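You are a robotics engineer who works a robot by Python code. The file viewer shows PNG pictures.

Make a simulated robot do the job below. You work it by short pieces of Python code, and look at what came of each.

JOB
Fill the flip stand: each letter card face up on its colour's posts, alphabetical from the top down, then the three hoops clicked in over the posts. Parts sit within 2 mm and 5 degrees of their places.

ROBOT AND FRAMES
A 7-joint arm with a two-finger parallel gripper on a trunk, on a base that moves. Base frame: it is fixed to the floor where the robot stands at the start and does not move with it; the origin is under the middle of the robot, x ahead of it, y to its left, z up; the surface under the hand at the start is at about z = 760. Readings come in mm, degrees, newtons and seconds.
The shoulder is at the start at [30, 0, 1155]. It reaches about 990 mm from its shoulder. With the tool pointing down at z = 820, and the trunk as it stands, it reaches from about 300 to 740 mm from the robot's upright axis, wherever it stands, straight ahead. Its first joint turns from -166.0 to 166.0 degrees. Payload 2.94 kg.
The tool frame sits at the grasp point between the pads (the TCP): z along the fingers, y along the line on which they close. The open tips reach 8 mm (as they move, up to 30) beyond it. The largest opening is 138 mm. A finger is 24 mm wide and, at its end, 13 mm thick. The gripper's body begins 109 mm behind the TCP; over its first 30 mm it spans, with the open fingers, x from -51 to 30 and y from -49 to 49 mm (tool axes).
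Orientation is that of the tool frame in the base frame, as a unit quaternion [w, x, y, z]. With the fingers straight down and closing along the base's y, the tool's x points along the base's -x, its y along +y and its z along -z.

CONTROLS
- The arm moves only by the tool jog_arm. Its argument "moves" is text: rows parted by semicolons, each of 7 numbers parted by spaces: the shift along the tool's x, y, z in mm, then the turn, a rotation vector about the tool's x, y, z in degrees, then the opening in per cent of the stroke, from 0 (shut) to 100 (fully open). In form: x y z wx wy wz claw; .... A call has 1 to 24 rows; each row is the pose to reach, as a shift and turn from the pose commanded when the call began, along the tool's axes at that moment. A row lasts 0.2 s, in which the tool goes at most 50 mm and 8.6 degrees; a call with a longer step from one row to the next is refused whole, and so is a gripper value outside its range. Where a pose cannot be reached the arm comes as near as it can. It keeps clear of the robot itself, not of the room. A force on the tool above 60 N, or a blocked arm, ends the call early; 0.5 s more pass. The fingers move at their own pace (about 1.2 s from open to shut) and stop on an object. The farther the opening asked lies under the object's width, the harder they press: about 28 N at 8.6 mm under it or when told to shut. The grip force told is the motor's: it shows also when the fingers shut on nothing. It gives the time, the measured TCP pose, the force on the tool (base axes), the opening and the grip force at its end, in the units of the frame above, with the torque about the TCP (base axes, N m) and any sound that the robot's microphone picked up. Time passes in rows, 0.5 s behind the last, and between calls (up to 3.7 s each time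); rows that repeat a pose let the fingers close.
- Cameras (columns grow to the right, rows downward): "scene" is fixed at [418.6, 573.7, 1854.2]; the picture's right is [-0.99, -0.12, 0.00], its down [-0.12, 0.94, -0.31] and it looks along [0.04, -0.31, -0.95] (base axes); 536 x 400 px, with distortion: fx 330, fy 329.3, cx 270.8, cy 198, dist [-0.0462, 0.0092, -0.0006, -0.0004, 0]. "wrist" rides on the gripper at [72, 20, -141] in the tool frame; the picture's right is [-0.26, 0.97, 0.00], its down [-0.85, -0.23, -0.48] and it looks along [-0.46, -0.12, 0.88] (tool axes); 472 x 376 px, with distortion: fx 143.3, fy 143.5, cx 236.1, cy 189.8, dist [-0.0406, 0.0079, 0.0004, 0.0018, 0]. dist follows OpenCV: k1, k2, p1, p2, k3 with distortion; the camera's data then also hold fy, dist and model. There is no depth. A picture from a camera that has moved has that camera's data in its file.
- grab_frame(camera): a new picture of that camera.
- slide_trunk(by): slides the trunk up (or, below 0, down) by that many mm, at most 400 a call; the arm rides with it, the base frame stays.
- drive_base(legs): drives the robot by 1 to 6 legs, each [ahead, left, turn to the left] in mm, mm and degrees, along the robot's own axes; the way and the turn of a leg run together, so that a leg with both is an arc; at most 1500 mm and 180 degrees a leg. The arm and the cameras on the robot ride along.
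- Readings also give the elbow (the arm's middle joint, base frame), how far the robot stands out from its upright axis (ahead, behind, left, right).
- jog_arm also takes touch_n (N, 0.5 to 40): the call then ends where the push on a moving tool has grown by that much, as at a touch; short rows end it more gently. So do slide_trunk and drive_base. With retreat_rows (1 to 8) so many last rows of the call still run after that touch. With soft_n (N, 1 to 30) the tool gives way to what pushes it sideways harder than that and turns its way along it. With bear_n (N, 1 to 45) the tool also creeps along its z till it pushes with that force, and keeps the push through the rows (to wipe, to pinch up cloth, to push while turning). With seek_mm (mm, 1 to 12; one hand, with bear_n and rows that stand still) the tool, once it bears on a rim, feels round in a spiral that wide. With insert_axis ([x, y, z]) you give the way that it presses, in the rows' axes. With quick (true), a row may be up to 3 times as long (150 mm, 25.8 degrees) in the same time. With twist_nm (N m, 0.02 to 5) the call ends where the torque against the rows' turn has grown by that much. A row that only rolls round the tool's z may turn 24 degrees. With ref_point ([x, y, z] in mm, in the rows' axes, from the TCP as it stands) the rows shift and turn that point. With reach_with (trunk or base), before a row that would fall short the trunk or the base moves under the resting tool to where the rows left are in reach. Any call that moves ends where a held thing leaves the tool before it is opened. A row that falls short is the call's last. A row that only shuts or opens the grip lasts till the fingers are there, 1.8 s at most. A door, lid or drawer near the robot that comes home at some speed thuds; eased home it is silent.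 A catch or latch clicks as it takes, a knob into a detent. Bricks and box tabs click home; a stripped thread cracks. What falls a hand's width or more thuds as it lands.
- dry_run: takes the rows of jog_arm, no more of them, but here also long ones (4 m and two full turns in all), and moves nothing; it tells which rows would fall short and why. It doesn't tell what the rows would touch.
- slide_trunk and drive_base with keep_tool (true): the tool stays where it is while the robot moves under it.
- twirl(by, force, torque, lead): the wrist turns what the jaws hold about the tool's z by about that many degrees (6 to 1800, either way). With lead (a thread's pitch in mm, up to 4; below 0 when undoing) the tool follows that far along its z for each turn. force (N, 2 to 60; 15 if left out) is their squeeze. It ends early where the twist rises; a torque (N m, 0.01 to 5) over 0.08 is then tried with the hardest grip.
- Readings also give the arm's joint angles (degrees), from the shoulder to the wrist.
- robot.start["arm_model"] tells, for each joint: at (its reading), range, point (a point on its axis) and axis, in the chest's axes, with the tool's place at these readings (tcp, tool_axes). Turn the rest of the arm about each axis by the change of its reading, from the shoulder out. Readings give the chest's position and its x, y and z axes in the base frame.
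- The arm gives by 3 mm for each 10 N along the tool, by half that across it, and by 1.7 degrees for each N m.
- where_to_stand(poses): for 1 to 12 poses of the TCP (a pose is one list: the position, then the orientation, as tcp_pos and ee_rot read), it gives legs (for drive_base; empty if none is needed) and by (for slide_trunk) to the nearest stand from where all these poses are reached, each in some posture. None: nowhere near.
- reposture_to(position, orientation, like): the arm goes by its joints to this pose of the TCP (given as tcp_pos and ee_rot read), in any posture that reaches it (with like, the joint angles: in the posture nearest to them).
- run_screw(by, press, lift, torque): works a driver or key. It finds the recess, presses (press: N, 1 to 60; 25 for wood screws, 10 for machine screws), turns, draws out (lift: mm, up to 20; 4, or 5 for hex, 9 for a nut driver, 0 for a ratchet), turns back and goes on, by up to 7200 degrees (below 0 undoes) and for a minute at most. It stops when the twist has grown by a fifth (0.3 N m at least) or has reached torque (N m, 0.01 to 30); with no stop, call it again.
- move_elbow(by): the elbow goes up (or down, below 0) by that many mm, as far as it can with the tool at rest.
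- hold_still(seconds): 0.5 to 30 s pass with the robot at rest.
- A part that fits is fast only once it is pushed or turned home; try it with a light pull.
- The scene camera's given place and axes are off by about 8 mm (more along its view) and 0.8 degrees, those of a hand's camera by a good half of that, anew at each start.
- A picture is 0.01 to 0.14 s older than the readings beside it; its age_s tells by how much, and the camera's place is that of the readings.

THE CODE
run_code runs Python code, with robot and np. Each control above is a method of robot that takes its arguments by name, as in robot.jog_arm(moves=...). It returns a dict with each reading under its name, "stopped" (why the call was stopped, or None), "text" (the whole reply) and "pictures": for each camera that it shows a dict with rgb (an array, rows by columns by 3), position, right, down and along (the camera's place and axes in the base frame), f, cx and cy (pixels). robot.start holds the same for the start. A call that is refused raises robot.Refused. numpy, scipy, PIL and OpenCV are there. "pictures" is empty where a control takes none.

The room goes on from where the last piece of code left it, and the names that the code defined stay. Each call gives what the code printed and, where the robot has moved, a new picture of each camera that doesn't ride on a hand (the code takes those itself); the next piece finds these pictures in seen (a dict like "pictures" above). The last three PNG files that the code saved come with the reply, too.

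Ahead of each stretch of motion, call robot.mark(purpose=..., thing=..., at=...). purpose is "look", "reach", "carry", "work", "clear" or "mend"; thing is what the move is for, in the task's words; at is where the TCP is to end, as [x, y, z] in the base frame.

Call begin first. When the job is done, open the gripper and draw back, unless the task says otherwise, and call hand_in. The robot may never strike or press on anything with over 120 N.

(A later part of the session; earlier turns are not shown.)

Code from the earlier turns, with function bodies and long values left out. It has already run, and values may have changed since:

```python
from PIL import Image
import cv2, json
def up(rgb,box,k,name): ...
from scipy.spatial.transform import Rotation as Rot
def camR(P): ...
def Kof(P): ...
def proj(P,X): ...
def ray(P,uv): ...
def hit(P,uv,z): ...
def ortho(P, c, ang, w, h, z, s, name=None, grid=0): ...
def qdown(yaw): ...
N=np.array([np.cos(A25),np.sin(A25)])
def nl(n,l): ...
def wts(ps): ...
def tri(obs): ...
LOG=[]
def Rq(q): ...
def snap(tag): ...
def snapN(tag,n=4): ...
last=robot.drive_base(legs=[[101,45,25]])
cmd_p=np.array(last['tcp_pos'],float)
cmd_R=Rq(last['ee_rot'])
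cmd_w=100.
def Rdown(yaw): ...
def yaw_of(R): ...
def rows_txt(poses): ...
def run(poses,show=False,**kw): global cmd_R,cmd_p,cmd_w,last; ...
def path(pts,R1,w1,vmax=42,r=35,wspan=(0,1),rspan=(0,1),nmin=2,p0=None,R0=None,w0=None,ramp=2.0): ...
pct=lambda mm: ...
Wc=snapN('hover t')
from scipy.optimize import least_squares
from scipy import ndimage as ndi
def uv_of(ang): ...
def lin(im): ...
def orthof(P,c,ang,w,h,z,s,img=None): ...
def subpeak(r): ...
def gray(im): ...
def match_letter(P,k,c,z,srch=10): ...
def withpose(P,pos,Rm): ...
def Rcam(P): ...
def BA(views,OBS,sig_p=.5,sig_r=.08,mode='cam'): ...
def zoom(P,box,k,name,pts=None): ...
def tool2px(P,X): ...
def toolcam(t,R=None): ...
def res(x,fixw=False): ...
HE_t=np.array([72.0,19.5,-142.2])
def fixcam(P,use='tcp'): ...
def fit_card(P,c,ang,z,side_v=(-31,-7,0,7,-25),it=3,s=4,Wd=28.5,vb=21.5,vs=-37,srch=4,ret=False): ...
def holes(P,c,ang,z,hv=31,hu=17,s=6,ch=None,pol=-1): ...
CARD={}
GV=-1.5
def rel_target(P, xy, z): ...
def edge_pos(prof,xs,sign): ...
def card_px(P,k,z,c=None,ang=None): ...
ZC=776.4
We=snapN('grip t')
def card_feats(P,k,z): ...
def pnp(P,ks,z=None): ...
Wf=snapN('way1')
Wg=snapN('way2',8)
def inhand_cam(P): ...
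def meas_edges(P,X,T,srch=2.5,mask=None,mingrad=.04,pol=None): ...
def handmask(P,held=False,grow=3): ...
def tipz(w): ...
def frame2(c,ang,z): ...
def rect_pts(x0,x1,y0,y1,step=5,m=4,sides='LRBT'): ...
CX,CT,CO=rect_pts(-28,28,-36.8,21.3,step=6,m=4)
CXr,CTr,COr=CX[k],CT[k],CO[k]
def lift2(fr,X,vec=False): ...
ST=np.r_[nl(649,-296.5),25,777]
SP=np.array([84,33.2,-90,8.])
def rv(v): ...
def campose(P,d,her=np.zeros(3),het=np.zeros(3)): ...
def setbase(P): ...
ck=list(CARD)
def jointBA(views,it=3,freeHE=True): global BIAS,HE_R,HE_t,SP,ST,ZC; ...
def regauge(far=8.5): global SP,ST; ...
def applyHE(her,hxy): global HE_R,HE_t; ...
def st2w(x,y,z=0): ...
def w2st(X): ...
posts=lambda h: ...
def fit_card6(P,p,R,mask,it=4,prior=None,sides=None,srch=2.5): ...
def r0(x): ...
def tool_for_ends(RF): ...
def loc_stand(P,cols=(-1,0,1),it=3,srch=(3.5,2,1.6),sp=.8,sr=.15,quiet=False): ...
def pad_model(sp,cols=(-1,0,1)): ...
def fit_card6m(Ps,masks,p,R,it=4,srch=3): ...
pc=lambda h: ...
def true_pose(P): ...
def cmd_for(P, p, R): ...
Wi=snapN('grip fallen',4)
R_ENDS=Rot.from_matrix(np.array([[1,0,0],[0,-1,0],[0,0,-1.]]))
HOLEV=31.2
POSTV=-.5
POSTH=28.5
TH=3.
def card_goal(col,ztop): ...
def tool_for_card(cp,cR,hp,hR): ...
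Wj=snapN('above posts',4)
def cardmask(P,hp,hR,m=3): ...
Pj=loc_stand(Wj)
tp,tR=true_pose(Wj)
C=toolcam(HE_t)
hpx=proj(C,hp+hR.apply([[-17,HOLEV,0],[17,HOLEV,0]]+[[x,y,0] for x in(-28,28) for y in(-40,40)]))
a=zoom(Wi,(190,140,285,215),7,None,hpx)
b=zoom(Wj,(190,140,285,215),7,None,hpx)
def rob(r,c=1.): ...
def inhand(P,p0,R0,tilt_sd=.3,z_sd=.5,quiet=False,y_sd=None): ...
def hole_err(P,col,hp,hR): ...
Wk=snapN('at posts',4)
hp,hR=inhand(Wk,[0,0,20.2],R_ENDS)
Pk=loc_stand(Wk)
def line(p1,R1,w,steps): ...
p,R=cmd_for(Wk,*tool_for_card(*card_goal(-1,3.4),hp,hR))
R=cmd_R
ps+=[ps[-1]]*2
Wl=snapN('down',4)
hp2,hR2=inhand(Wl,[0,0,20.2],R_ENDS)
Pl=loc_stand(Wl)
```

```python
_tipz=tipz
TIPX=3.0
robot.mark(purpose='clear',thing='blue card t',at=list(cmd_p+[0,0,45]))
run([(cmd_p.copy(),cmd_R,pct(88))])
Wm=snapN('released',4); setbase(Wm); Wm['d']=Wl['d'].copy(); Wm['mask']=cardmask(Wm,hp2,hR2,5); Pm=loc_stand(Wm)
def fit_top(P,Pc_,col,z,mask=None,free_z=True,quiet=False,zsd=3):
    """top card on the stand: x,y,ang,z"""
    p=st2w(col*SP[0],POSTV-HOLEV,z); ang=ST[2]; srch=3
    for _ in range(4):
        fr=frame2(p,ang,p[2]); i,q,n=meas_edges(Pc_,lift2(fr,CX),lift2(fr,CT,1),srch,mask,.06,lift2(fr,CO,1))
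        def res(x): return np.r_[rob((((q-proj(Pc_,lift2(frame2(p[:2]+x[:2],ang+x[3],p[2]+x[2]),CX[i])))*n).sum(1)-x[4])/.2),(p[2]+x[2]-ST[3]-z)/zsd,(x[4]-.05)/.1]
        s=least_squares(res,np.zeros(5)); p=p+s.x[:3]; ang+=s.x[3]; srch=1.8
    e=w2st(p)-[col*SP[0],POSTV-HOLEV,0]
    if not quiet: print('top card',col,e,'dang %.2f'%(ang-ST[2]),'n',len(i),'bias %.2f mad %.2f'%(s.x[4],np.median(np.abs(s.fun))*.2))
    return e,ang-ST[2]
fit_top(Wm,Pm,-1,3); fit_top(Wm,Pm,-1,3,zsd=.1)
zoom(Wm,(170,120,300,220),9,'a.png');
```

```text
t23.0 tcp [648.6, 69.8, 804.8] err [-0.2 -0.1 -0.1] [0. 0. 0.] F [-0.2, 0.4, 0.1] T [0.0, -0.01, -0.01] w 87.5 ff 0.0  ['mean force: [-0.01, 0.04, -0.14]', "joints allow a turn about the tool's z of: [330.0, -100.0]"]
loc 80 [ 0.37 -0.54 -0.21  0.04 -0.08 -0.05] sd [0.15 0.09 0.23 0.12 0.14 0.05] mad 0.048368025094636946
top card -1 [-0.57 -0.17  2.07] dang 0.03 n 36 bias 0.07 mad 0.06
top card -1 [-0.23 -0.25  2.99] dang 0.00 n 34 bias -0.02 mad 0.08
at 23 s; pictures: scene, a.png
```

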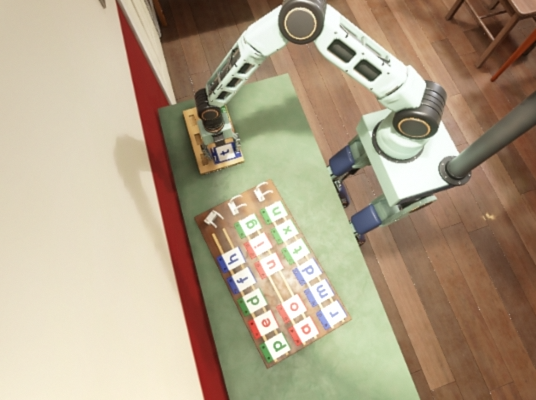

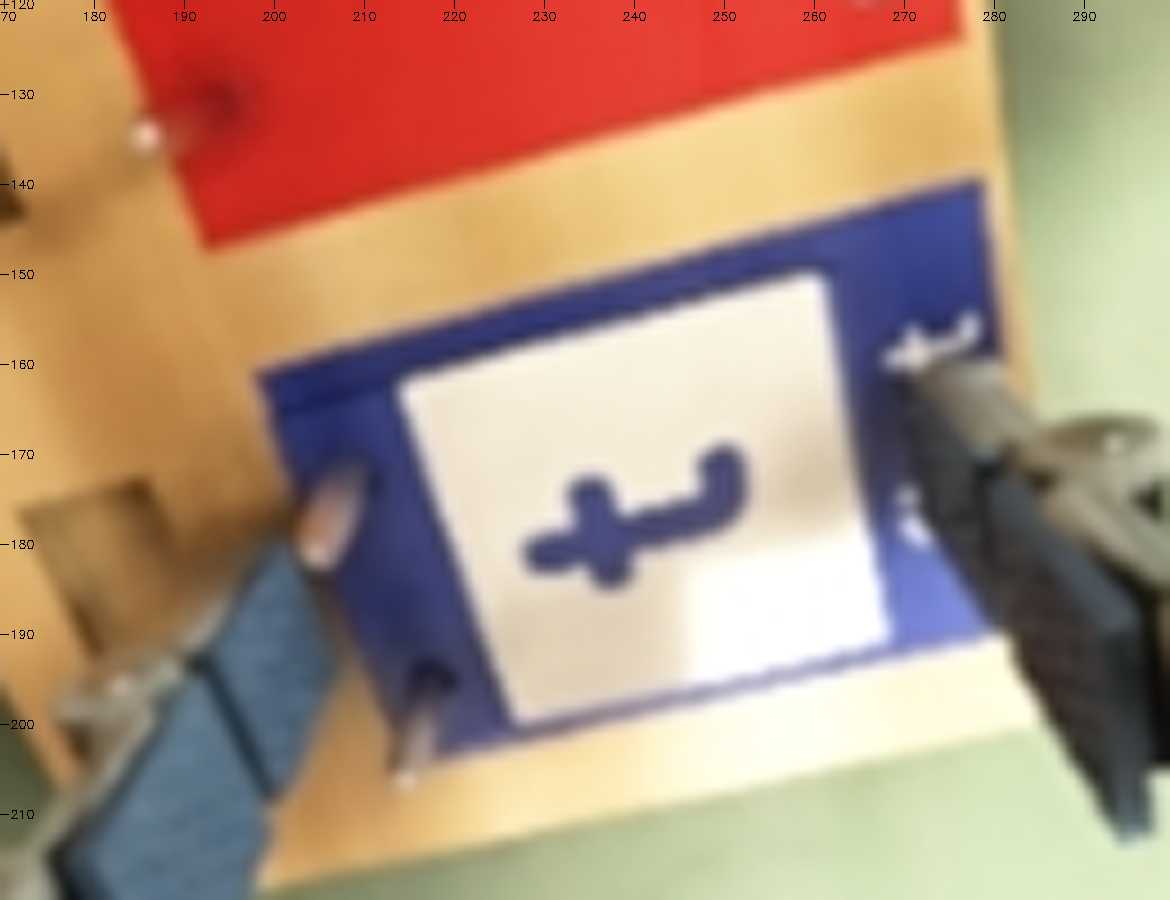

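```python
def meas_edges(P,X,T,srch=2.5,mask=None,mingrad=.04,pol=None,sign=None):
    img=lin(P['rgb']); c=(X-P['position'])@camR(P).T
    if sign is None: sign=-1 if len(X) in(len(CX),len(CXr)) else 1
    p=proj(P,X); t=proj(P,X+T*.5)-p; t/=np.linalg.norm(t,axis=1,keepdims=True); n=np.c_[-t[:,1],t[:,0]]
    n*=np.sign(((proj(P,X+pol*.5)-p)*n).sum(1))[:,None]
    ss=np.arange(-srch-1,srch+1.01,.125); pr=0
    for o in(-1,-.5,0,.5,1):
        m=(p[:,None]+n[:,None]*ss[None,:,None]+t[:,None]*o).astype(np.float32)
        pr=pr+cv2.remap(img,m[...,0],m[...,1],cv2.INTER_CUBIC)/5
    pr=pr@np.array([.3,.59,.11],np.float32)
    g=ndi.gaussian_filter1d(pr,3,axis=1,order=1)*8; g=np.abs(g) if sign==0 else g*sign
    H,W_=img.shape[:2]; idx=[];q=[]
    for j in range(len(X)):
        if c[j,2]<20 or np.hypot(c[j,0],c[j,1])/c[j,2]>2.4 or not(5<p[j,0]<W_-5 and 5<p[j,1]<H-5): continue
        if mask is not None and mask[int(p[j,1]+.5),int(p[j,0]+.5)]: continue
        gg=g[j]; i=int(np.argmax(gg[8:-8]))+8
        if gg[i]<mingrad or i in(8,len(gg)-9): continue
        th=gg[i]*.5; a=i;b=i
        while a>0 and gg[a-1]>th:a-=1
        while b<len(gg)-1 and gg[b+1]>th:b+=1
        w=gg[a:b+1]-th; idx.append(j); q.append(p[j]+n[j]*(ss[a:b+1]*w).sum()/w.sum())
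    idx=np.array(idx,int); return idx,np.array(q).reshape(-1,2),n[idx]
print(len(CX),len(CXr),len(pad_model(SP)[0]))
COL={'B':-1,'R':0,'G':1}; STACK={-1:['Bt'],0:[],1:[]}; GONE={'Bt'}
def stackmask(P,mk):
    Q=campose(P,P['d']); m=np.zeros_like(mk)
    for c,s in STACK.items():
        if s: cv2.fillConvexPoly(m,cv2.convexHull(proj(Q,np.array([st2w(c*SP[0]+x,y,z) for x in(-29.5,29.5) for y in(-73,10) for z in(0,len(s)*TH)])).round().astype(np.int32)),1)
    return mk|m
# hoop height
def px(a): return (a[0]/2.5-.5,a[1]/2.5-.5)
Pc=campose(Wc,Wc['d']); Pg=campose(Wg,Wg['d']); Pf=campose(Wf,Wf['d'])
print('hoop tip',tri([(Pg,px((819,232))),(Pf,px((676,256))),(Pc,px((56,375)))]),tri([(Pg,px((893,197))),(Pf,px((733,228))),(Pc,px((98,358)))]))
print('hoop top',tri([(Pg,px((930,245))),(Pf,px((762,268))),(Pc,px((68,385)))]))
ZT=888; WOPEN=pct(62.1); DEPTH=5.8
def tipc(w): return tipz(w)+TIPX
R_STD=Rot.from_matrix(Rdown(0).as_matrix().T@Rot.from_euler('z',-90,degrees=True).as_matrix())
OFFP=np.array([-.3,-.6,-.5])
def go_pre(k):
    f=CARD[k]; u,r=uv_of(f['ang']); g=np.r_[f['c']+u*GV,ZC+tipc(56)-DEPTH]
    robot.mark(purpose='reach',thing={'B':'blue','R':'red','G':'green'}[k[0]]+' card '+k[1],at=list(g))
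    t=g+[0,0,17]+OFFP
    ps=path([np.r_[cmd_p[:2],ZT],np.r_[t[:2],ZT],t],Rdown(f['ang']),WOPEN,vmax=46,r=40,rspan=(.12,.88),wspan=(.15,.5))
    run(ps); P=snapN('pre '+k,3); setbase(P); P['mask']=handmask(P); P['gone']=set(GONE); P['pads']=False; return P
def loc_cards(P,k):
    """tool pose against the tray's cards, target card last"""
    ks=[j for j in ck if j not in GONE]
    for srch in(3,1.8,1.8):
        Q=campose(P,P['d']); ob=[]
        for j in ks:
            fr=frame2(CARD[j]['c'],CARD[j]['ang'],ZC)
            if np.linalg.norm(fr[0][:2]-P['cmd'][0][:2])>190: continue
            X=lift2(fr,CXr); i,q,n=meas_edges(Q,X,lift2(fr,CTr,1),srch,P['mask'],.06,lift2(fr,COr,1),-1)
            if len(i)>5: ob.append((X[i],q,n))
        X,q,n=[np.concatenate([o[a] for o in ob]) for a in range(3)]
        s=least_squares(lambda x: np.r_[rob((((q-proj(campose(P,x[:6]),X))*n).sum(1)-x[6])/.25),x[:2]/1.,(x[2]-.4)/.5,x[3:6]/.12,(x[6]-.3)/.15],np.r_[P['d'],.3]); P['d']=s.x[:6]
    Q=campose(P,P['d']); f=fit_card(Q,CARD[k]['c'],CARD[k]['ang'],ZC); tp,tR=true_pose(P)
    print('cards',len(ob),'d',P['d'],'true-cmd',tp-P['cmd'][0],'card vs map',f['c']-CARD[k]['c'],'%.2f w%.1f mad%.2f'%(f['ang']-CARD[k]['ang'],f['w'],f['mad']))
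    return f
Wn=go_pre('Br'); f=loc_cards(Wn,'Br')
up(Wn['rgb'],(0,0,472,376),2.5,'b.png')
```

```text
36 28 129
hoop tip (array([477.2 , 175.28, 802.61]), [0.7, 0.8, 0.3]) (array([457.72, 203.11, 801.64]), [0.0, 0.1, 0.1])
hoop top (array([473.28, 213.7 , 824.9 ]), [3.8, 4.0, 7.1])
t27.2 tcp [231.2, 568.3, 817.2] err [ 1.8  0.6 -0.2] [-0.1 -0.3 -0. ] F [-0.4, 0.1, 0.0] T [0.0, -0.02, -0.01] w 61.8 ff 0.1  ["joints allow a turn about the tool's z of: [180.0, -260.0]"]
cards 5 d [ 0.45  0.96  0.43  0.11  0.05 -0.05] true-cmd [1.18 0.85 0.35] card vs map [ 0.26 -0.05] -0.05 w57.1 mad0.05
at 27 s; pictures: scene, b.png
```

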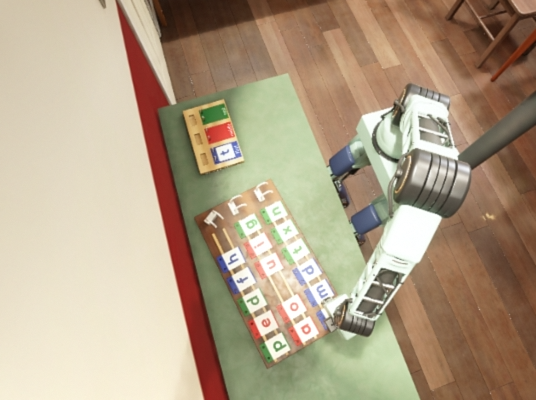

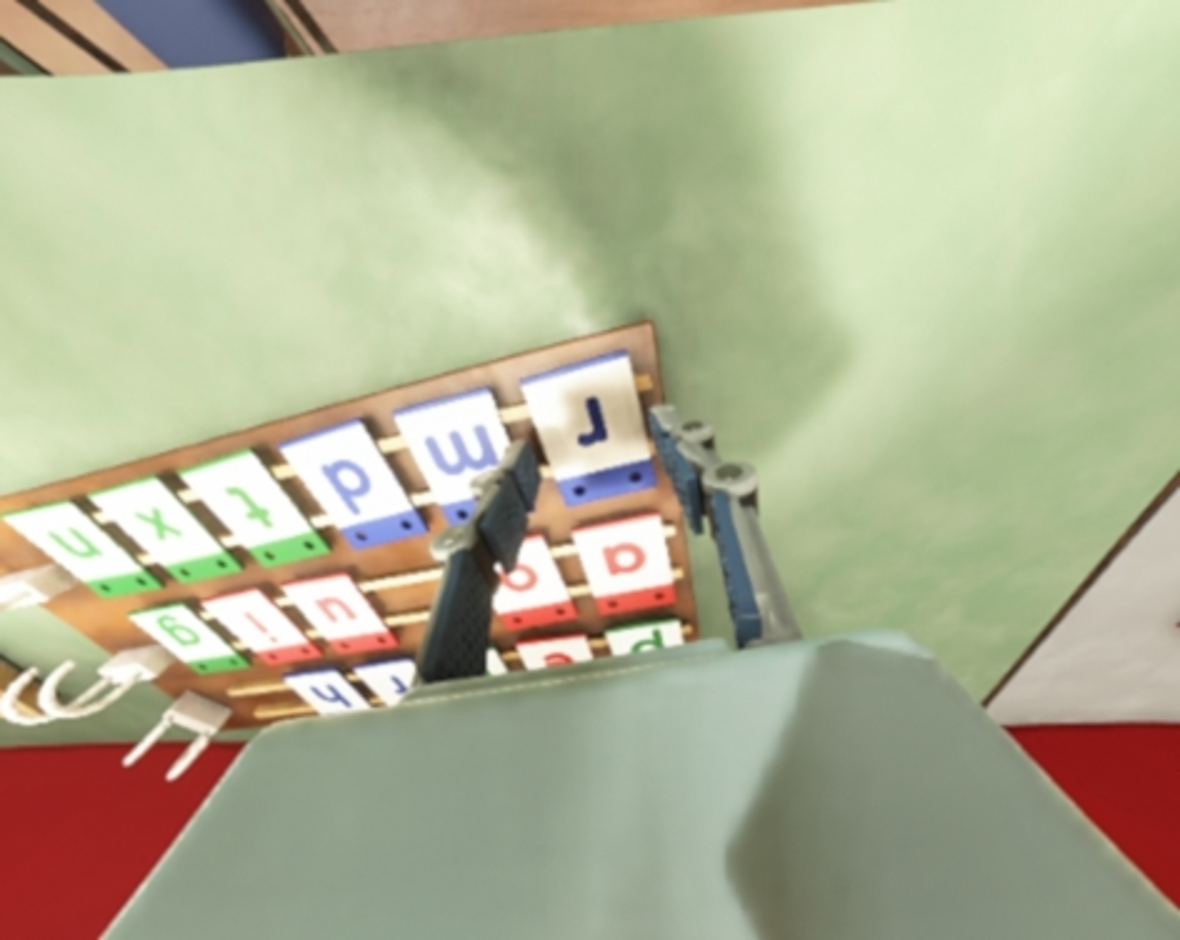

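```python
WGRIP=pct(44)
def grasp(P,k,f):
    u,r=uv_of(f['ang']); p,R=cmd_for(P,np.r_[f['c']+u*GV,ZC+tipc(56)-DEPTH],Rdown(f['ang']))
    assert np.linalg.norm(p[:2]-cmd_p[:2])<4,(p,cmd_p)
    p[:2]=cmd_p[:2]+.7*(p[:2]-cmd_p[:2]); R=Rdown(yaw_of(cmd_R)+.6*(yaw_of(R)-yaw_of(cmd_R)))
    ps=line(p,R,cmd_w,[5,8,4]); ps+=[ps[-1],(p,R,WGRIP)]
    run(ps)
    assert not last['stopped'] and 54.5<last['width']<57.5 and abs(last['wrist_force'][2])<9,'grasp'
    G=snapN('grip '+k,3); setbase(G); GONE.add(k)
    hp,hR=inhand(G,[-1,0,tipc(56)-DEPTH],R_STD); return hp,hR
FF={-1:np.array([-1.2,.7,1.2]),0:np.array([-1.2,.7,1.2]),1:np.array([-1.2,.7,1.2])}; FFY={-1:0.,0:0.,1:0.}
CNAME={'B':'blue','R':'red','G':'green'}
def goal_tool(col,ztop,hp,hR):
    # level tool; yaw and xy from the card's pose in the hand
    cp,cR=card_goal(col,ztop); R=Rdown(yaw_of(cR*hR.inv())); hole=cp+cR.apply([0,HOLEV,0])
    return hole-R.apply(hp+hR.apply([0,HOLEV,0])),R
def carry(k,hp,hR):
    col=COL[k[0]]; p,R=goal_tool(col,POSTH+TH+5,hp,hR); p=p+FF[col]; R=Rdown(yaw_of(R)+FFY[col])
    zf=ST[3]+len(STACK[col])*TH+tipc(56)+.7
    robot.mark(purpose='carry',thing='%s card %s to the %s posts'%(CNAME[k[0]],k[1],CNAME[k[0]]),at=[p[0],p[1],zf])
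    run(path([np.r_[cmd_p[:2],ZT],np.r_[p[:2],ZT],p],R,cmd_w,vmax=44,r=32,rspan=(.12,.85)))
    assert not last['stopped'] and last['width']>54.5,'carry'
    P=snapN('above '+k,4); setbase(P); return P
def measure(P,k,hp):
    col=COL[k[0]]; hp,hR=inhand(P,[hp[0],hp[1],tipc(56)-DEPTH],R_STD)
    P['d']=np.array([.8,-.6,-.9,0,0,0]); P['mask']=stackmask(P,cardmask(P,hp,hR)); loc_stand(P); H=hole_err(P,col,hp,hR); return hp,hR,H
def overlay(P,name,extra=None):
    Q=campose(P,P['d']); X,T,O,ci=pad_model(SP); fr=frame2(ST,ST[2],ST[3])
    i,q,n=meas_edges(Q,lift2(fr,X),lift2(fr,T,1),1.6,P['mask'],.05,lift2(fr,O,1),1)
    zoom(P,(60,100,400,270),4,name,np.r_[proj(Q,lift2(fr,X[i])),proj(Q,pc(28))])
hp,hR=grasp(Wn,'Br',f)
Wo=carry('Br',hp,hR); hp,hR,H=measure(Wo,'Br',hp); overlay(Wo,'a.png')
```

```text
t28.8 tcp [231.0, 567.7, 799.7] err [ 2.   0.2 -0.8] [ 0.  -0.1 -0.3] F [-0.3, -0.2, 0.6] T [-0.02, 0.0, -0.01] w 56.1 ff 27.7  ['mean force: [-0.01, -0.37, 0.18]', "joints allow a turn about the tool's z of: [180.0, -260.0]"]
inhand [-1.81 -0.1  25.22] [0.04 0.09 0.08] bias 0.23 n 35 mad 0.12
t31.5 tcp [422.2, 335.7, 887.7] err [-224.   267.3   48.3] [0. 0. 0.] F [-0.1, -0.2, 0.2] T [0.05, 0.05, -0.02] w 43.8 ff 0.1 STOP:stopped in row 12: the held thing left the tool; the commanded pose is now the measured one ["joints allow a turn about the tool's z of: [220.0, -240.0]", 'stopped in row 12: the held thing left the tool; the commanded pose is now the measured one']
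Traceback (most recent call last):
  File "code32", line 33, in <module>
    Wo=carry('Br',hp,hR); hp,hR,H=measure(Wo,'Br',hp); overlay(Wo,'a.png')
  File "code32", line 23, in carry
    assert not last['stopped'] and last['width']>54.5,'carry'
           ^^^^^^^^^^^^^^^^^^^^^^^^^^^^^^^^^^^^^^^^^^
AssertionError: carry
at 32 s; pictures: scene
```

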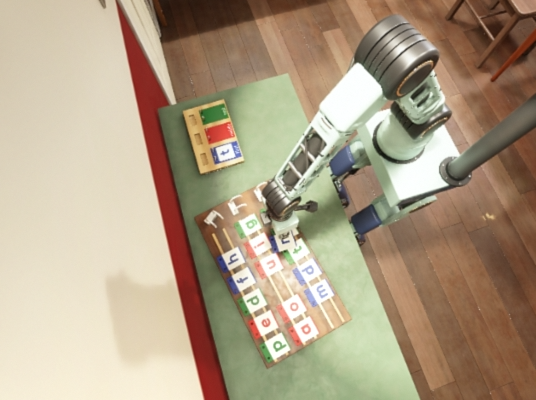

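```python
Wp=snapN('drop2',6); setbase(Wp)
up(Wp['rgb'],(0,0,472,376),2.5,'a.png')
G=LOG[-2]; print(G['tag'])
a=zoom(We,(185,135,300,225),6,None); b=zoom(G,(185,135,300,225),6,None)
Image.fromarray(np.hstack([a,b])).save('b.png')
up(seen['scene']['rgb'],(230,170,350,320),7,'c.png')
print(last['text'])
```

```text
grip Br
time: 31.5
tcp_pos: [422.2, 335.7, 887.7]
ee_rot: [0.002, -0.263, 0.965, 0.002]
wrist_force: [-0.1, -0.2, 0.2]
wrist_torque: [0.05, 0.05, -0.02]
width: 43.8
finger_force: 0.1
joint angles: [-12.7, 29.4, 3.5, 122.1, -3.2, 28.2, 11.9]
elbow: [276.5, 201.7, 1450.4]
joints allow a turn about the tool's z of: [220.0, -240.0]
trunk travel left (down, up): [-375.0, 79.0]
robot x, y, heading: [87.1, 64.1, 24.1]
stands out: [471.0, 283.0, 283.0, 283.0]
chest position: [84.3, 63.8, 1154.4]
chest axes: [[0.9146, 0.4044, 0.0002], [-0.4044, 0.9146, -0.0003], [-0.0003, 0.0002, 1.0]]
stopped in row 12: the held thing left the tool; the commanded pose is now the measured one
at 32 s; pictures: a.png, b.png, c.png
```

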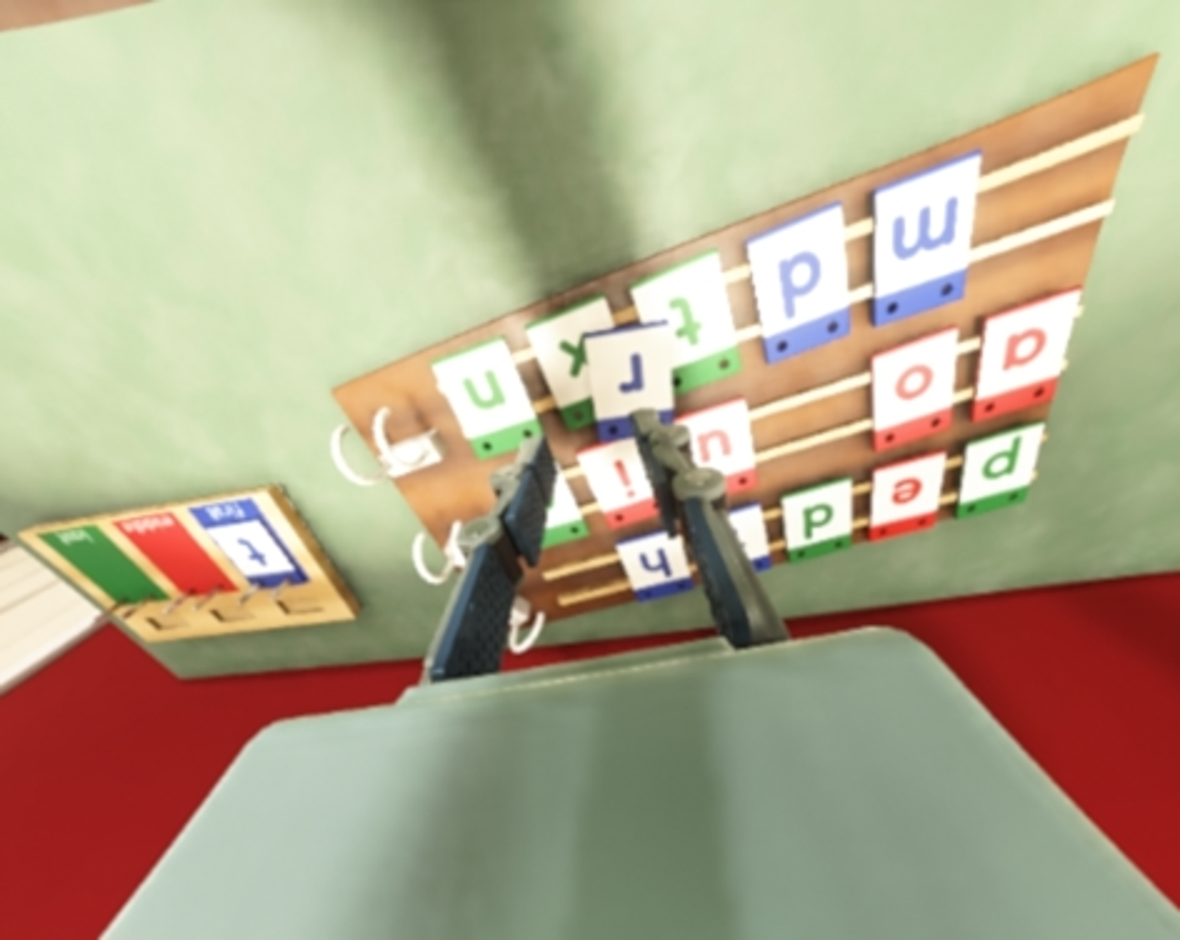

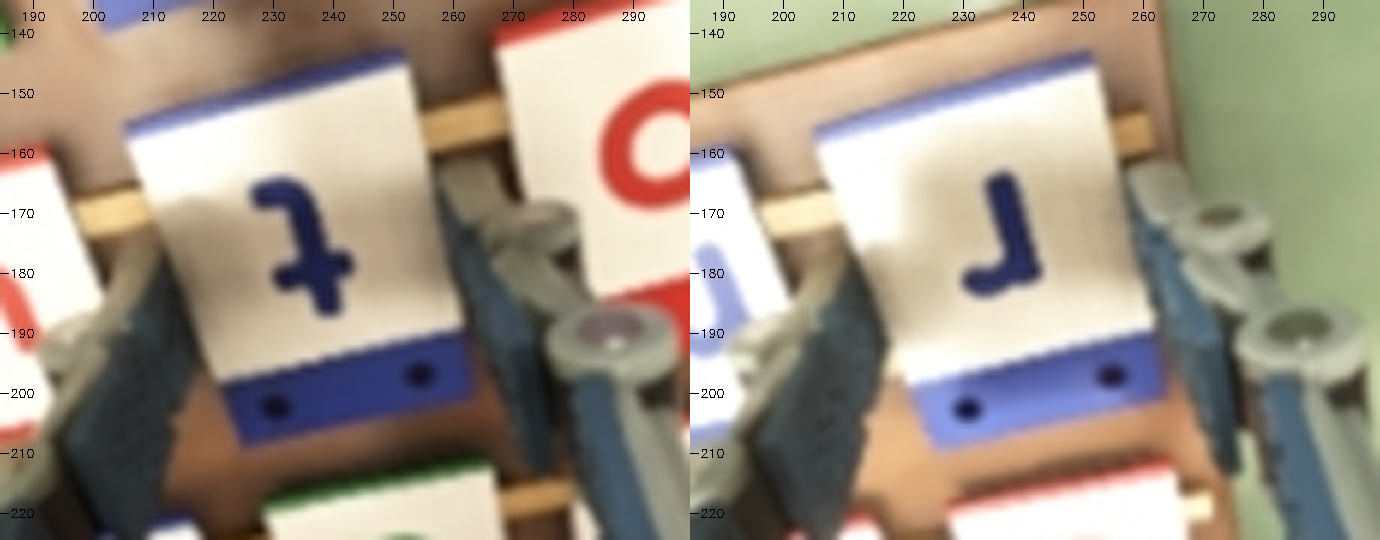

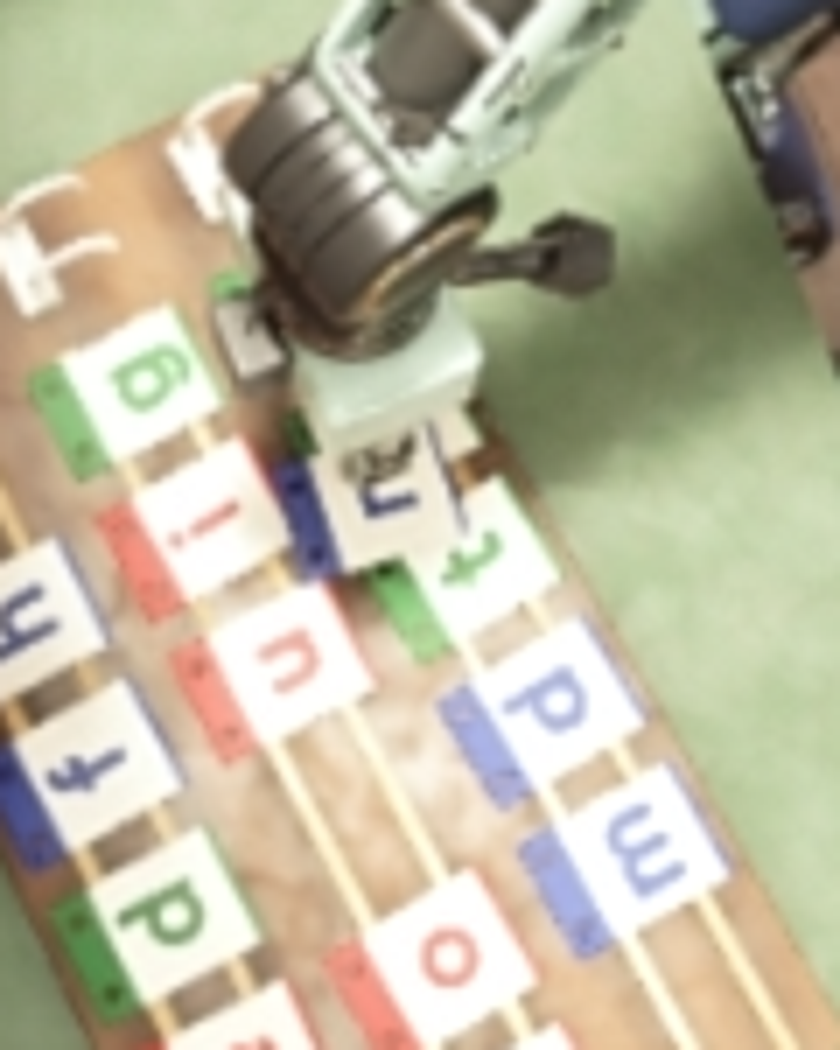

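```python
Wp['mask']=handmask(Wp); Wp['gone']=set(GONE)|{'Gx','Gt'}
Wp['pads']=True
def loc_tray(P,ks,zsd=.6):
    for srch in(3,1.8,1.8):
        Q=campose(P,P['d']); ob=[]
        for j in ks:
            fr=frame2(CARD[j]['c'],CARD[j]['ang'],ZC)
            X=lift2(fr,CXr); i,q,n=meas_edges(Q,X,lift2(fr,CTr,1),srch,P['mask'],.06,lift2(fr,COr,1),-1)
            if len(i)>5: ob.append((X[i],q,n))
        X,q,n=[np.concatenate([o[a] for o in ob]) for a in range(3)]
        s=least_squares(lambda x: np.r_[rob((((q-proj(campose(P,x[:6]),X))*n).sum(1)-x[6])/.25),x[:2]/1.,(x[2]-.2)/zsd,x[3:6]/.12,(x[6]-.3)/.15],np.r_[P['d'],.3]); P['d']=s.x[:6]
    print('tray loc',len(ob),s.x); return campose(P,P['d'])
Pp=loc_tray(Wp,['Bm','Bd','Gn','Ro','Ra','Gd','Gp','Ru'])
ortho(Pp,CARD['Gx']['c']+uv_of(35)[0]*30,35,260,200,ZC+1,5,'a.png',10)
for k in ['Gn','Gx','Gt','Bd','Ri','Ru']:
    f=fit_card(Pp,CARD[k]['c'],CARD[k]['ang'],ZC); print(k,f['c']-CARD[k]['c'],f['ang']-CARD[k]['ang'],f['mad'])
```

```text
tray loc 8 [0.17 0.39 1.08 0.02 0.06 0.02 0.51]
Gn [ 0.29 -0.31] 0.0734815205104411 0.0701938205160424
Gx [ 0.09 -0.25] 0.10294292160973839 0.10669210022997255
Gt [0.16 0.18] 0.3295599069761934 0.10982308488260983
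Bd [-0.02  0.19] -0.1588942037433867 0.0594505292121017
Ri [ 1.74 -1.93] -0.5548361616950785 0.1814445327107883
Ru [-0.1  -0.45] 0.09164618438598637 0.09329982754210064
at 32 s; pictures: a.png
```

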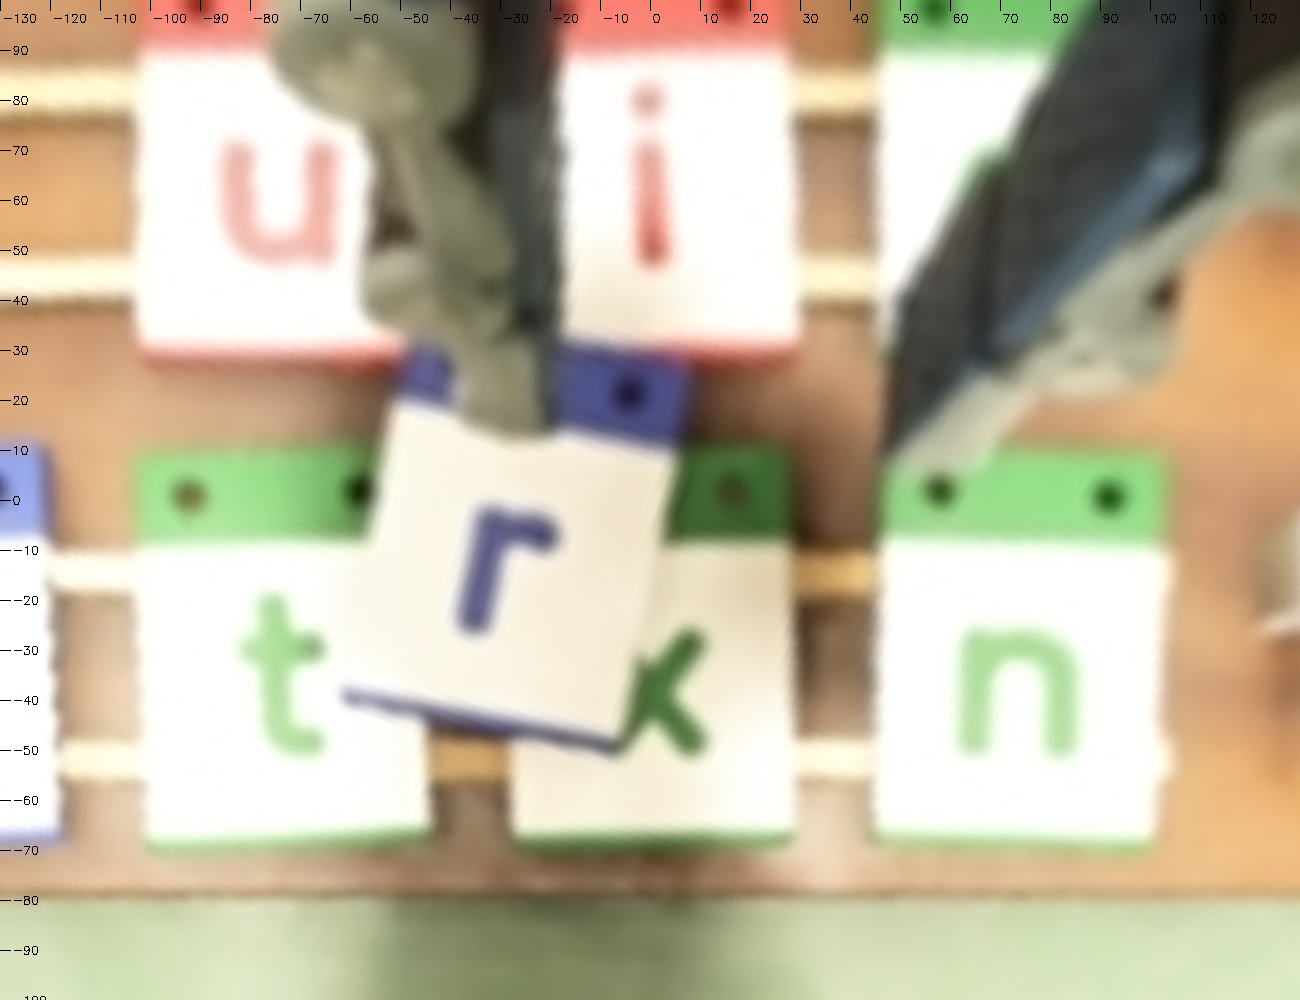

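```python
def fit_flat(P,Q,c,ang,z,mask,zsd=.3,srch=4,show=None):
    p=np.r_[c[:2],z]
    for _ in range(5):
        fr=frame2(p,ang,p[2]); i,q,n=meas_edges(Q,lift2(fr,CX),lift2(fr,CT,1),srch,mask,.035,lift2(fr,CO,1),-1)
        def res(x): return np.r_[rob((((q-proj(Q,lift2(frame2(p[:2]+x[:2],ang+x[3],p[2]+x[2]),CX[i])))*n).sum(1)-x[4])/.25),(p[2]+x[2]-z)/zsd,(x[4]-.15)/.15]
        s=least_squares(res,np.zeros(5)); p=p+s.x[:3]; ang+=s.x[3]; srch=max(1.8,srch-1)
    print('flat',p,'ang %.2f'%ang,'n',len(i),'bias %.2f mad %.2f'%(s.x[4],np.median(np.abs(s.fun))*.25))
    if show:
        fr=frame2(p,ang,p[2]); m=proj(Q,lift2(fr,np.r_[CX[i],[[17,HOLEV],[-17,HOLEV]]])); c0=m.mean(0).astype(int); zoom(P,(c0[0]-60,c0[1]-50,c0[0]+60,c0[1]+50),9,show,m)
    return p,ang
TH=2.5
u,r=uv_of(35); c=CARD['Gx']['c']+u*25+r*-27.5
pr,ar=fit_flat(Wp,Pp,c,24,ZC+TH,handmask(Wp,grow=0))
u,r=uv_of(ar); g=np.r_[pr[:2]-u*4,ZC+tipc(63)]
robot.mark(purpose='mend',thing='fallen blue card r',at=list(g))
run(path([g+[0,0,45]+OFFP,g+[0,0,12]+OFFP],Rdown(ar),pct(63.5),nmin=5,wspan=(0,.5)))
Wq=snapN('pre r2',4); setbase(Wq); Wq['mask']=handmask(Wq)
Pq=loc_tray(Wq,['Bm','Bd','Gn','Ro','Ra','Gd','Gg','Ru'])
pr,ar=fit_flat(Wq,Pq,pr,ar,ZC+TH,handmask(Wq,grow=0),zsd=2,show='a.png')
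```

```text
flat [405.27 361.17 778.02] ang 24.35 n 27 bias 0.17 mad 0.13
t32.9 tcp [401.2, 358.1, 818.1] err [-0.1 -0.8  0.8] [-0.   0.1  0.3] F [-0.4, -0.9, 0.6] T [-0.02, -0.01, 0.0] w 63.8 ff 0.0  ["joints allow a turn about the tool's z of: [210.0, -250.0]"]
tray loc 7 [ 0.37 -0.35  0.55  0.13 -0.03  0.14  0.46]
flat [405.2  360.77 777.72] ang 24.36 n 31 bias 0.14 mad 0.07
at 33 s; pictures: scene, a.png
```

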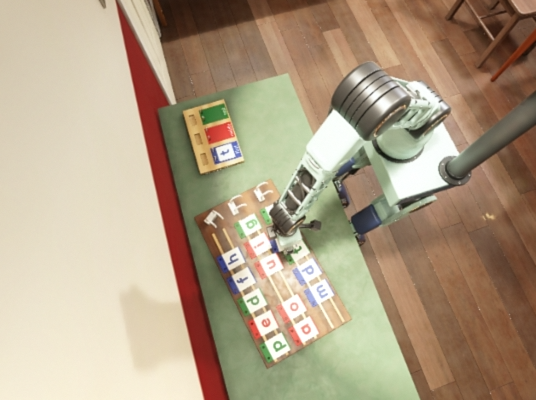

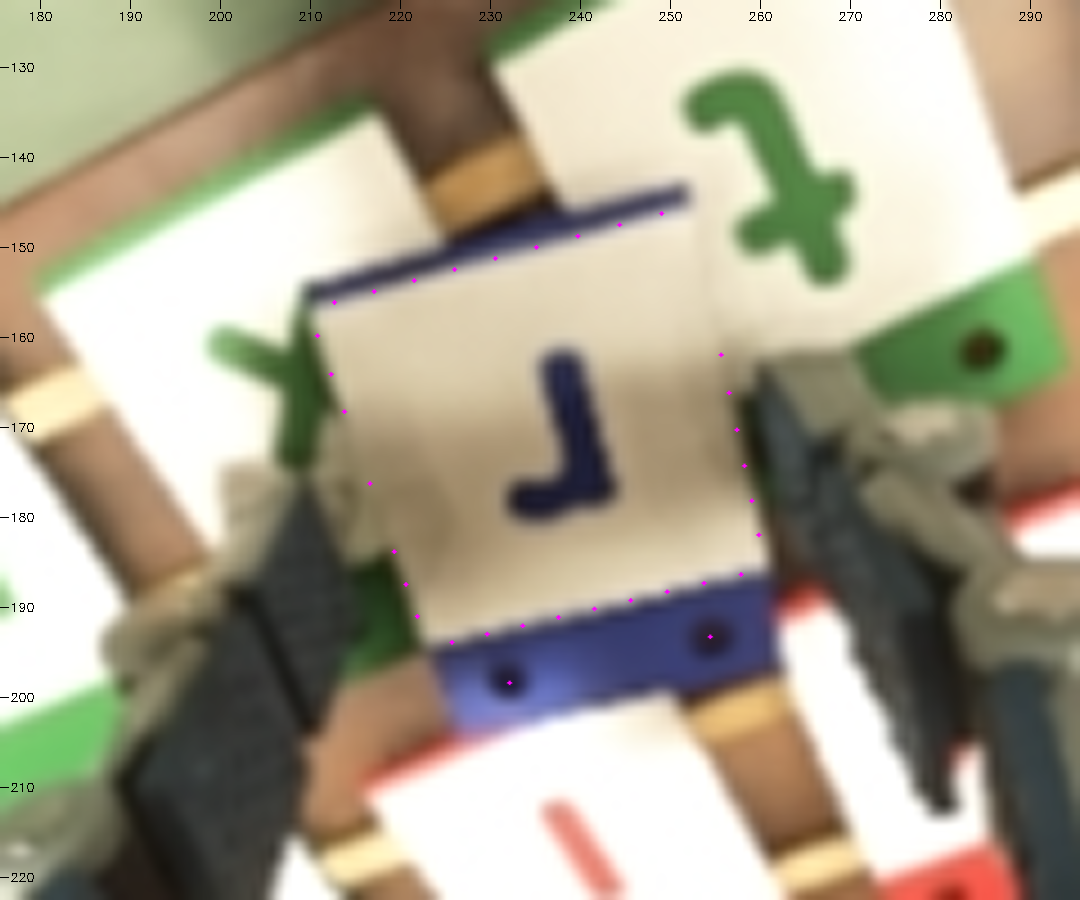

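```python
u,r=uv_of(ar); p,R=cmd_for(Wq,np.r_[pr[:2]-u*4,ZC+tipc(63.8)-.5],Rdown(ar))
p[:2]=cmd_p[:2]+.7*(p[:2]-cmd_p[:2]); R=Rdown(yaw_of(cmd_R)+.6*(yaw_of(R)-yaw_of(cmd_R)))
ps=line(p,R,cmd_w,[4,4.5,2.5,1.2,.6]); ps+=[ps[-1]]*3
run(ps,touch_n=6)
Wr=snapN('touch r2',4); setbase(Wr); Wr['mask']=handmask(Wr); Wr['d']=Wq['d'].copy()
Pr=loc_tray(Wr,['Bm','Bd','Gn','Ro','Ra','Gd','Gg','Ru'],zsd=1.5); tp,tR=true_pose(Wr); print('tool above cards',tp[2]-ZC,'model tip',tipc(63.8))
pr2,ar2=fit_flat(Wr,Pr,pr,ar,ZC+TH,handmask(Wr,grow=0),zsd=2,show='a.png'); print(tp,tR.inv().apply(pr2-tp))
```

```text
t34.6 tcp [402.0, 360.1, 807.6] err [0.6 0.2 3.3] [0. 0. 0.] F [0.9, -0.1, 1.0] T [-0.01, -0.01, -0.02] w 63.8 ff 0.1 STOP:stopped in row 6: the force on the tool changed by as much as was asked; the commanded pose now lies on the row's line, as far along as the tool got ["joints allow a turn about the tool's z of: [210.0, -250.0]", "stopped in row 6: the force on the tool changed by as much as was asked; the commanded pose now lies on the row's line, as far along as the tool got"]
tray loc 7 [-0.59 -0.9  -0.9  -0.03  0.01 -0.04  0.44]
tool above cards 31.186980539879414 model tip 30.194105301202313
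flat [405.1  360.86 777.9 ] ang 24.15 n 33 bias 0.14 mad 0.09
[401.26 358.8  806.7 ] [-4.36  0.26 28.8 ]
at 35 s; pictures: scene, a.png
```

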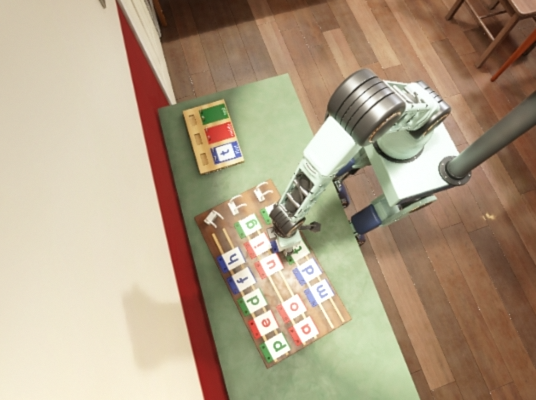

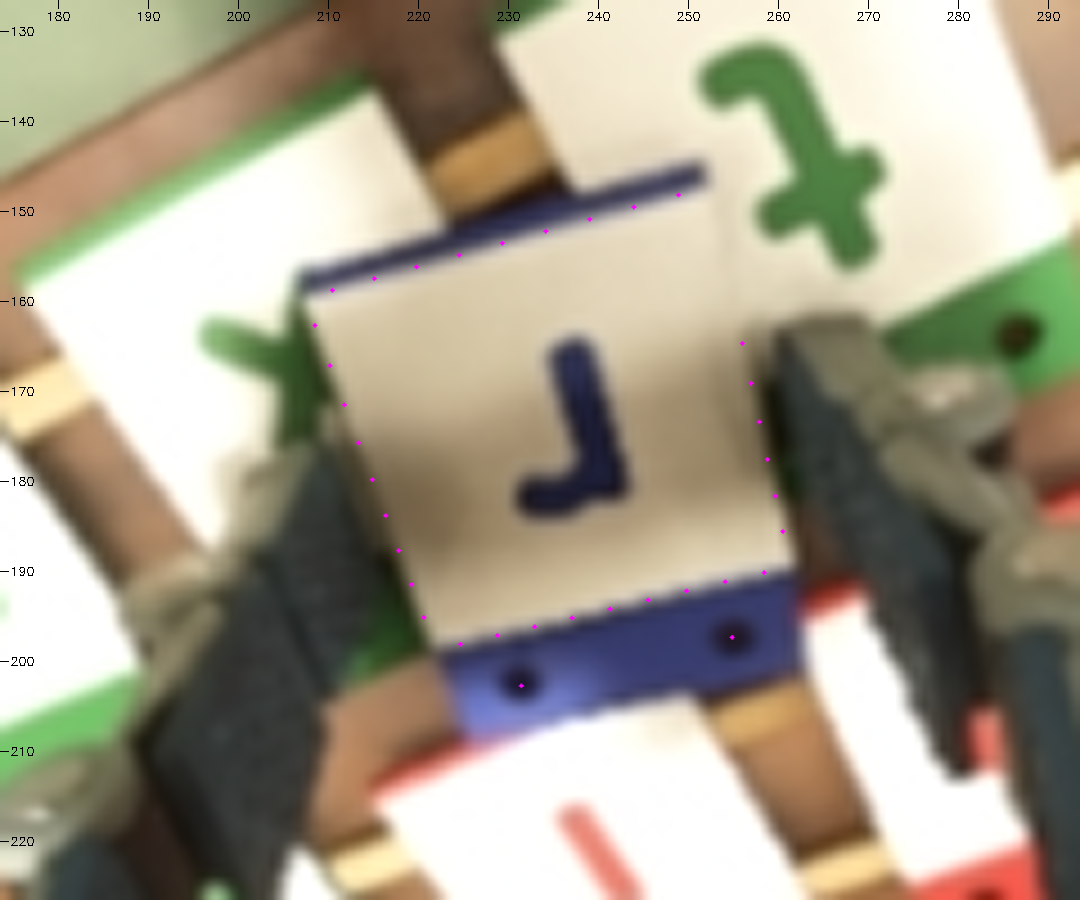

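```python
run([(cmd_p+[0,0,1.0],cmd_R,cmd_w)]*3)
Ws=snapN('r2 up',4); setbase(Ws); Ws['mask']=handmask(Ws); Ws['d']=Wr['d'].copy()
Ps=loc_tray(Ws,['Bm','Bd','Gn','Ro','Ra','Gd','Gg','Ru'],zsd=1.5); tp,tR=true_pose(Ws); print('tool above cards',tp[2]-ZC)
pr2,ar2=fit_flat(Ws,Ps,pr,ar,ZC+TH,handmask(Ws,grow=0),zsd=2); print(tp,tR.inv().apply(pr2-tp))
```

```text
t35.3 tcp [400.9, 360.1, 808.3] err [-1.1  0.  -0.3] [-0.   0.1  0. ] F [0.4, -0.5, -0.2] T [0.0, 0.02, 0.0] w 63.8 ff 0.1  ['mean force: [0.61, -0.21, 0.1]', "joints allow a turn about the tool's z of: [210.0, -250.0]"]
tray loc 7 [-0.11 -1.04 -0.76  0.02 -0.04 -0.03  0.44]
tool above cards 32.17185532028111
flat [405.11 360.84 777.89] ang 24.16 n 33 bias 0.14 mad 0.08
[401.19 358.66 807.69] [-4.48  0.32 29.8 ]
at 35 s; pictures: scene
```

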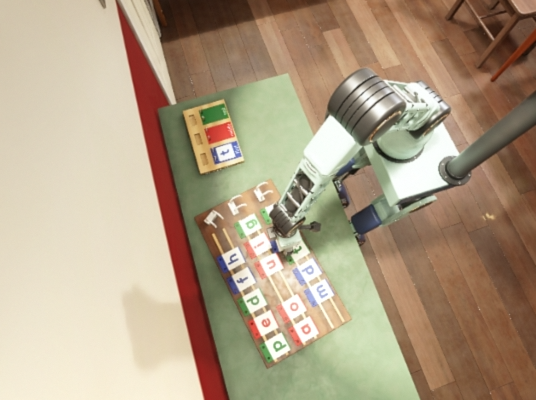

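```python
TIPX=3.9
run([(cmd_p.copy(),cmd_R,pct(50))])
Wt=snapN('grip r2',4); setbase(Wt)
hp,hR=inhand(Wt,[-4.5,0,29.8],R_STD)
Wt['mask']=handmask(Wt); Wt['d']=Ws['d'].copy(); Pt=loc_tray(Wt,['Bm','Bd','Gn','Ro','Ra','Gd','Gg','Ru'],zsd=1.5); print(true_pose(Wt)[0][2]-ZC)
a=zoom(Ws,(170,120,300,225),5,None); b=zoom(Wt,(170,120,300,225),5,None); Image.fromarray(np.hstack([a,b])).save('a.png')
```

```text
t36.1 tcp [400.9, 360.1, 808.3] err [-1.1  0.  -0.3] [0.1 0.1 0. ] F [0.6, -0.5, -0.7] T [0.01, 0.01, 0.01] w 55.9 ff 16.6  ['mean force: [0.28, 0.14, 0.23]', "joints allow a turn about the tool's z of: [210.0, -250.0]"]
inhand [-4.45  0.01 29.82] [-0.04 -0.02 -0.01] bias 0.08 n 31 mad 0.06
tray loc 6 [-0.03 -1.07 -0.8  -0.04 -0.04 -0.02  0.51]
32.136821930341966
at 36 s; pictures: scene, a.png
```

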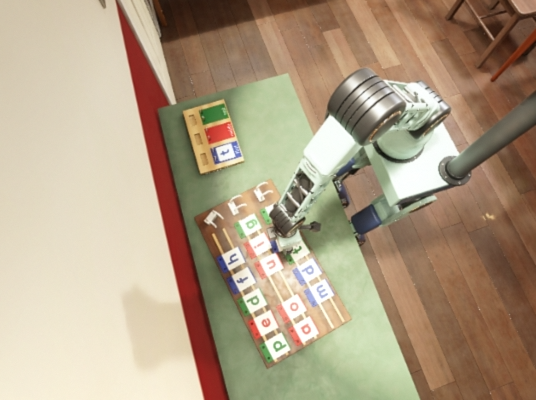

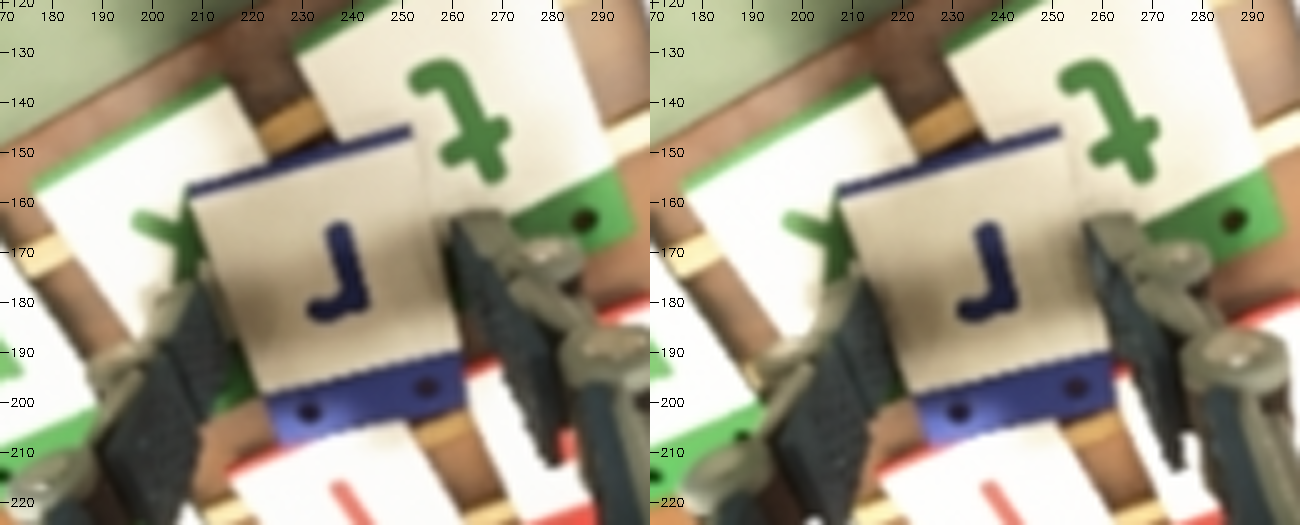

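```python
def carry(k,hp,hR,via=None,vmax=40):
    col=COL[k[0]]; p,R=goal_tool(col,POSTH+TH+5,hp,hR); p=p+FF[col]; R=Rdown(yaw_of(R)+FFY[col])
    zf=ST[3]+len(STACK[col])*TH+tipc(56)+.7
    robot.mark(purpose='carry',thing='%s card %s to the %s posts'%(CNAME[k[0]],k[1],CNAME[k[0]]),at=[p[0],p[1],zf])
    pts=via(p) if via else [np.r_[cmd_p[:2],ZT],np.r_[p[:2],ZT]]
    ps=path(pts+[p],R,cmd_w,vmax=vmax,r=32,rspan=(.12,.85)); run(ps)
    assert not last['stopped'] and last['width']>54.5,'carry'
    P=snapN('above '+k,4); setbase(P); return P
def measure(P,k,hp):
    col=COL[k[0]]; hp,hR=inhand(P,hp,R_STD)
    P['d']=np.array([.8,-.6,-.9,0,0,0]); P['mask']=stackmask(P,cardmask(P,hp,hR)); loc_stand(P); H=hole_err(P,col,hp,hR); return hp,hR,H
via=lambda p:[np.r_[cmd_p[:2],832],nl(443,45)+[832],nl(443,-95)+[835],np.r_[p[:2]-N*18,p[2]+10]]
Wu=carry('Br',hp,hR,via,vmax=32); hp,hR,H=measure(Wu,'Br',hp); overlay(Wu,'a.png')
```

```text
t40.2 tcp [643.9, 66.1, 842.4] err [ 0.  -1.1 -1.1] [ 0.   0.  -0.2] F [0.1, 0.2, -0.3] T [-0.04, -0.01, 0.01] w 55.9 ff 16.2  ["joints allow a turn about the tool's z of: [240.0, -190.0]"]
inhand [-4.32  0.08 29.78] [ 0.02 -0.08 -0.04] bias 0.15 n 36 mad 0.06
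loc 80 [-0.53 -1.93 -0.44 -0.07 -0.02 -0.19] sd [0.16 0.13 0.29 0.1  0.11 0.05] mad 0.03478382458342191
holes [ 1.31 -2.67 36.27  1.31 -2.84 36.33] true-cmd [-0.68 -2.86 -0.97] [-0.07 -0.02 -0.32]
at 40 s; pictures: scene, a.png
```

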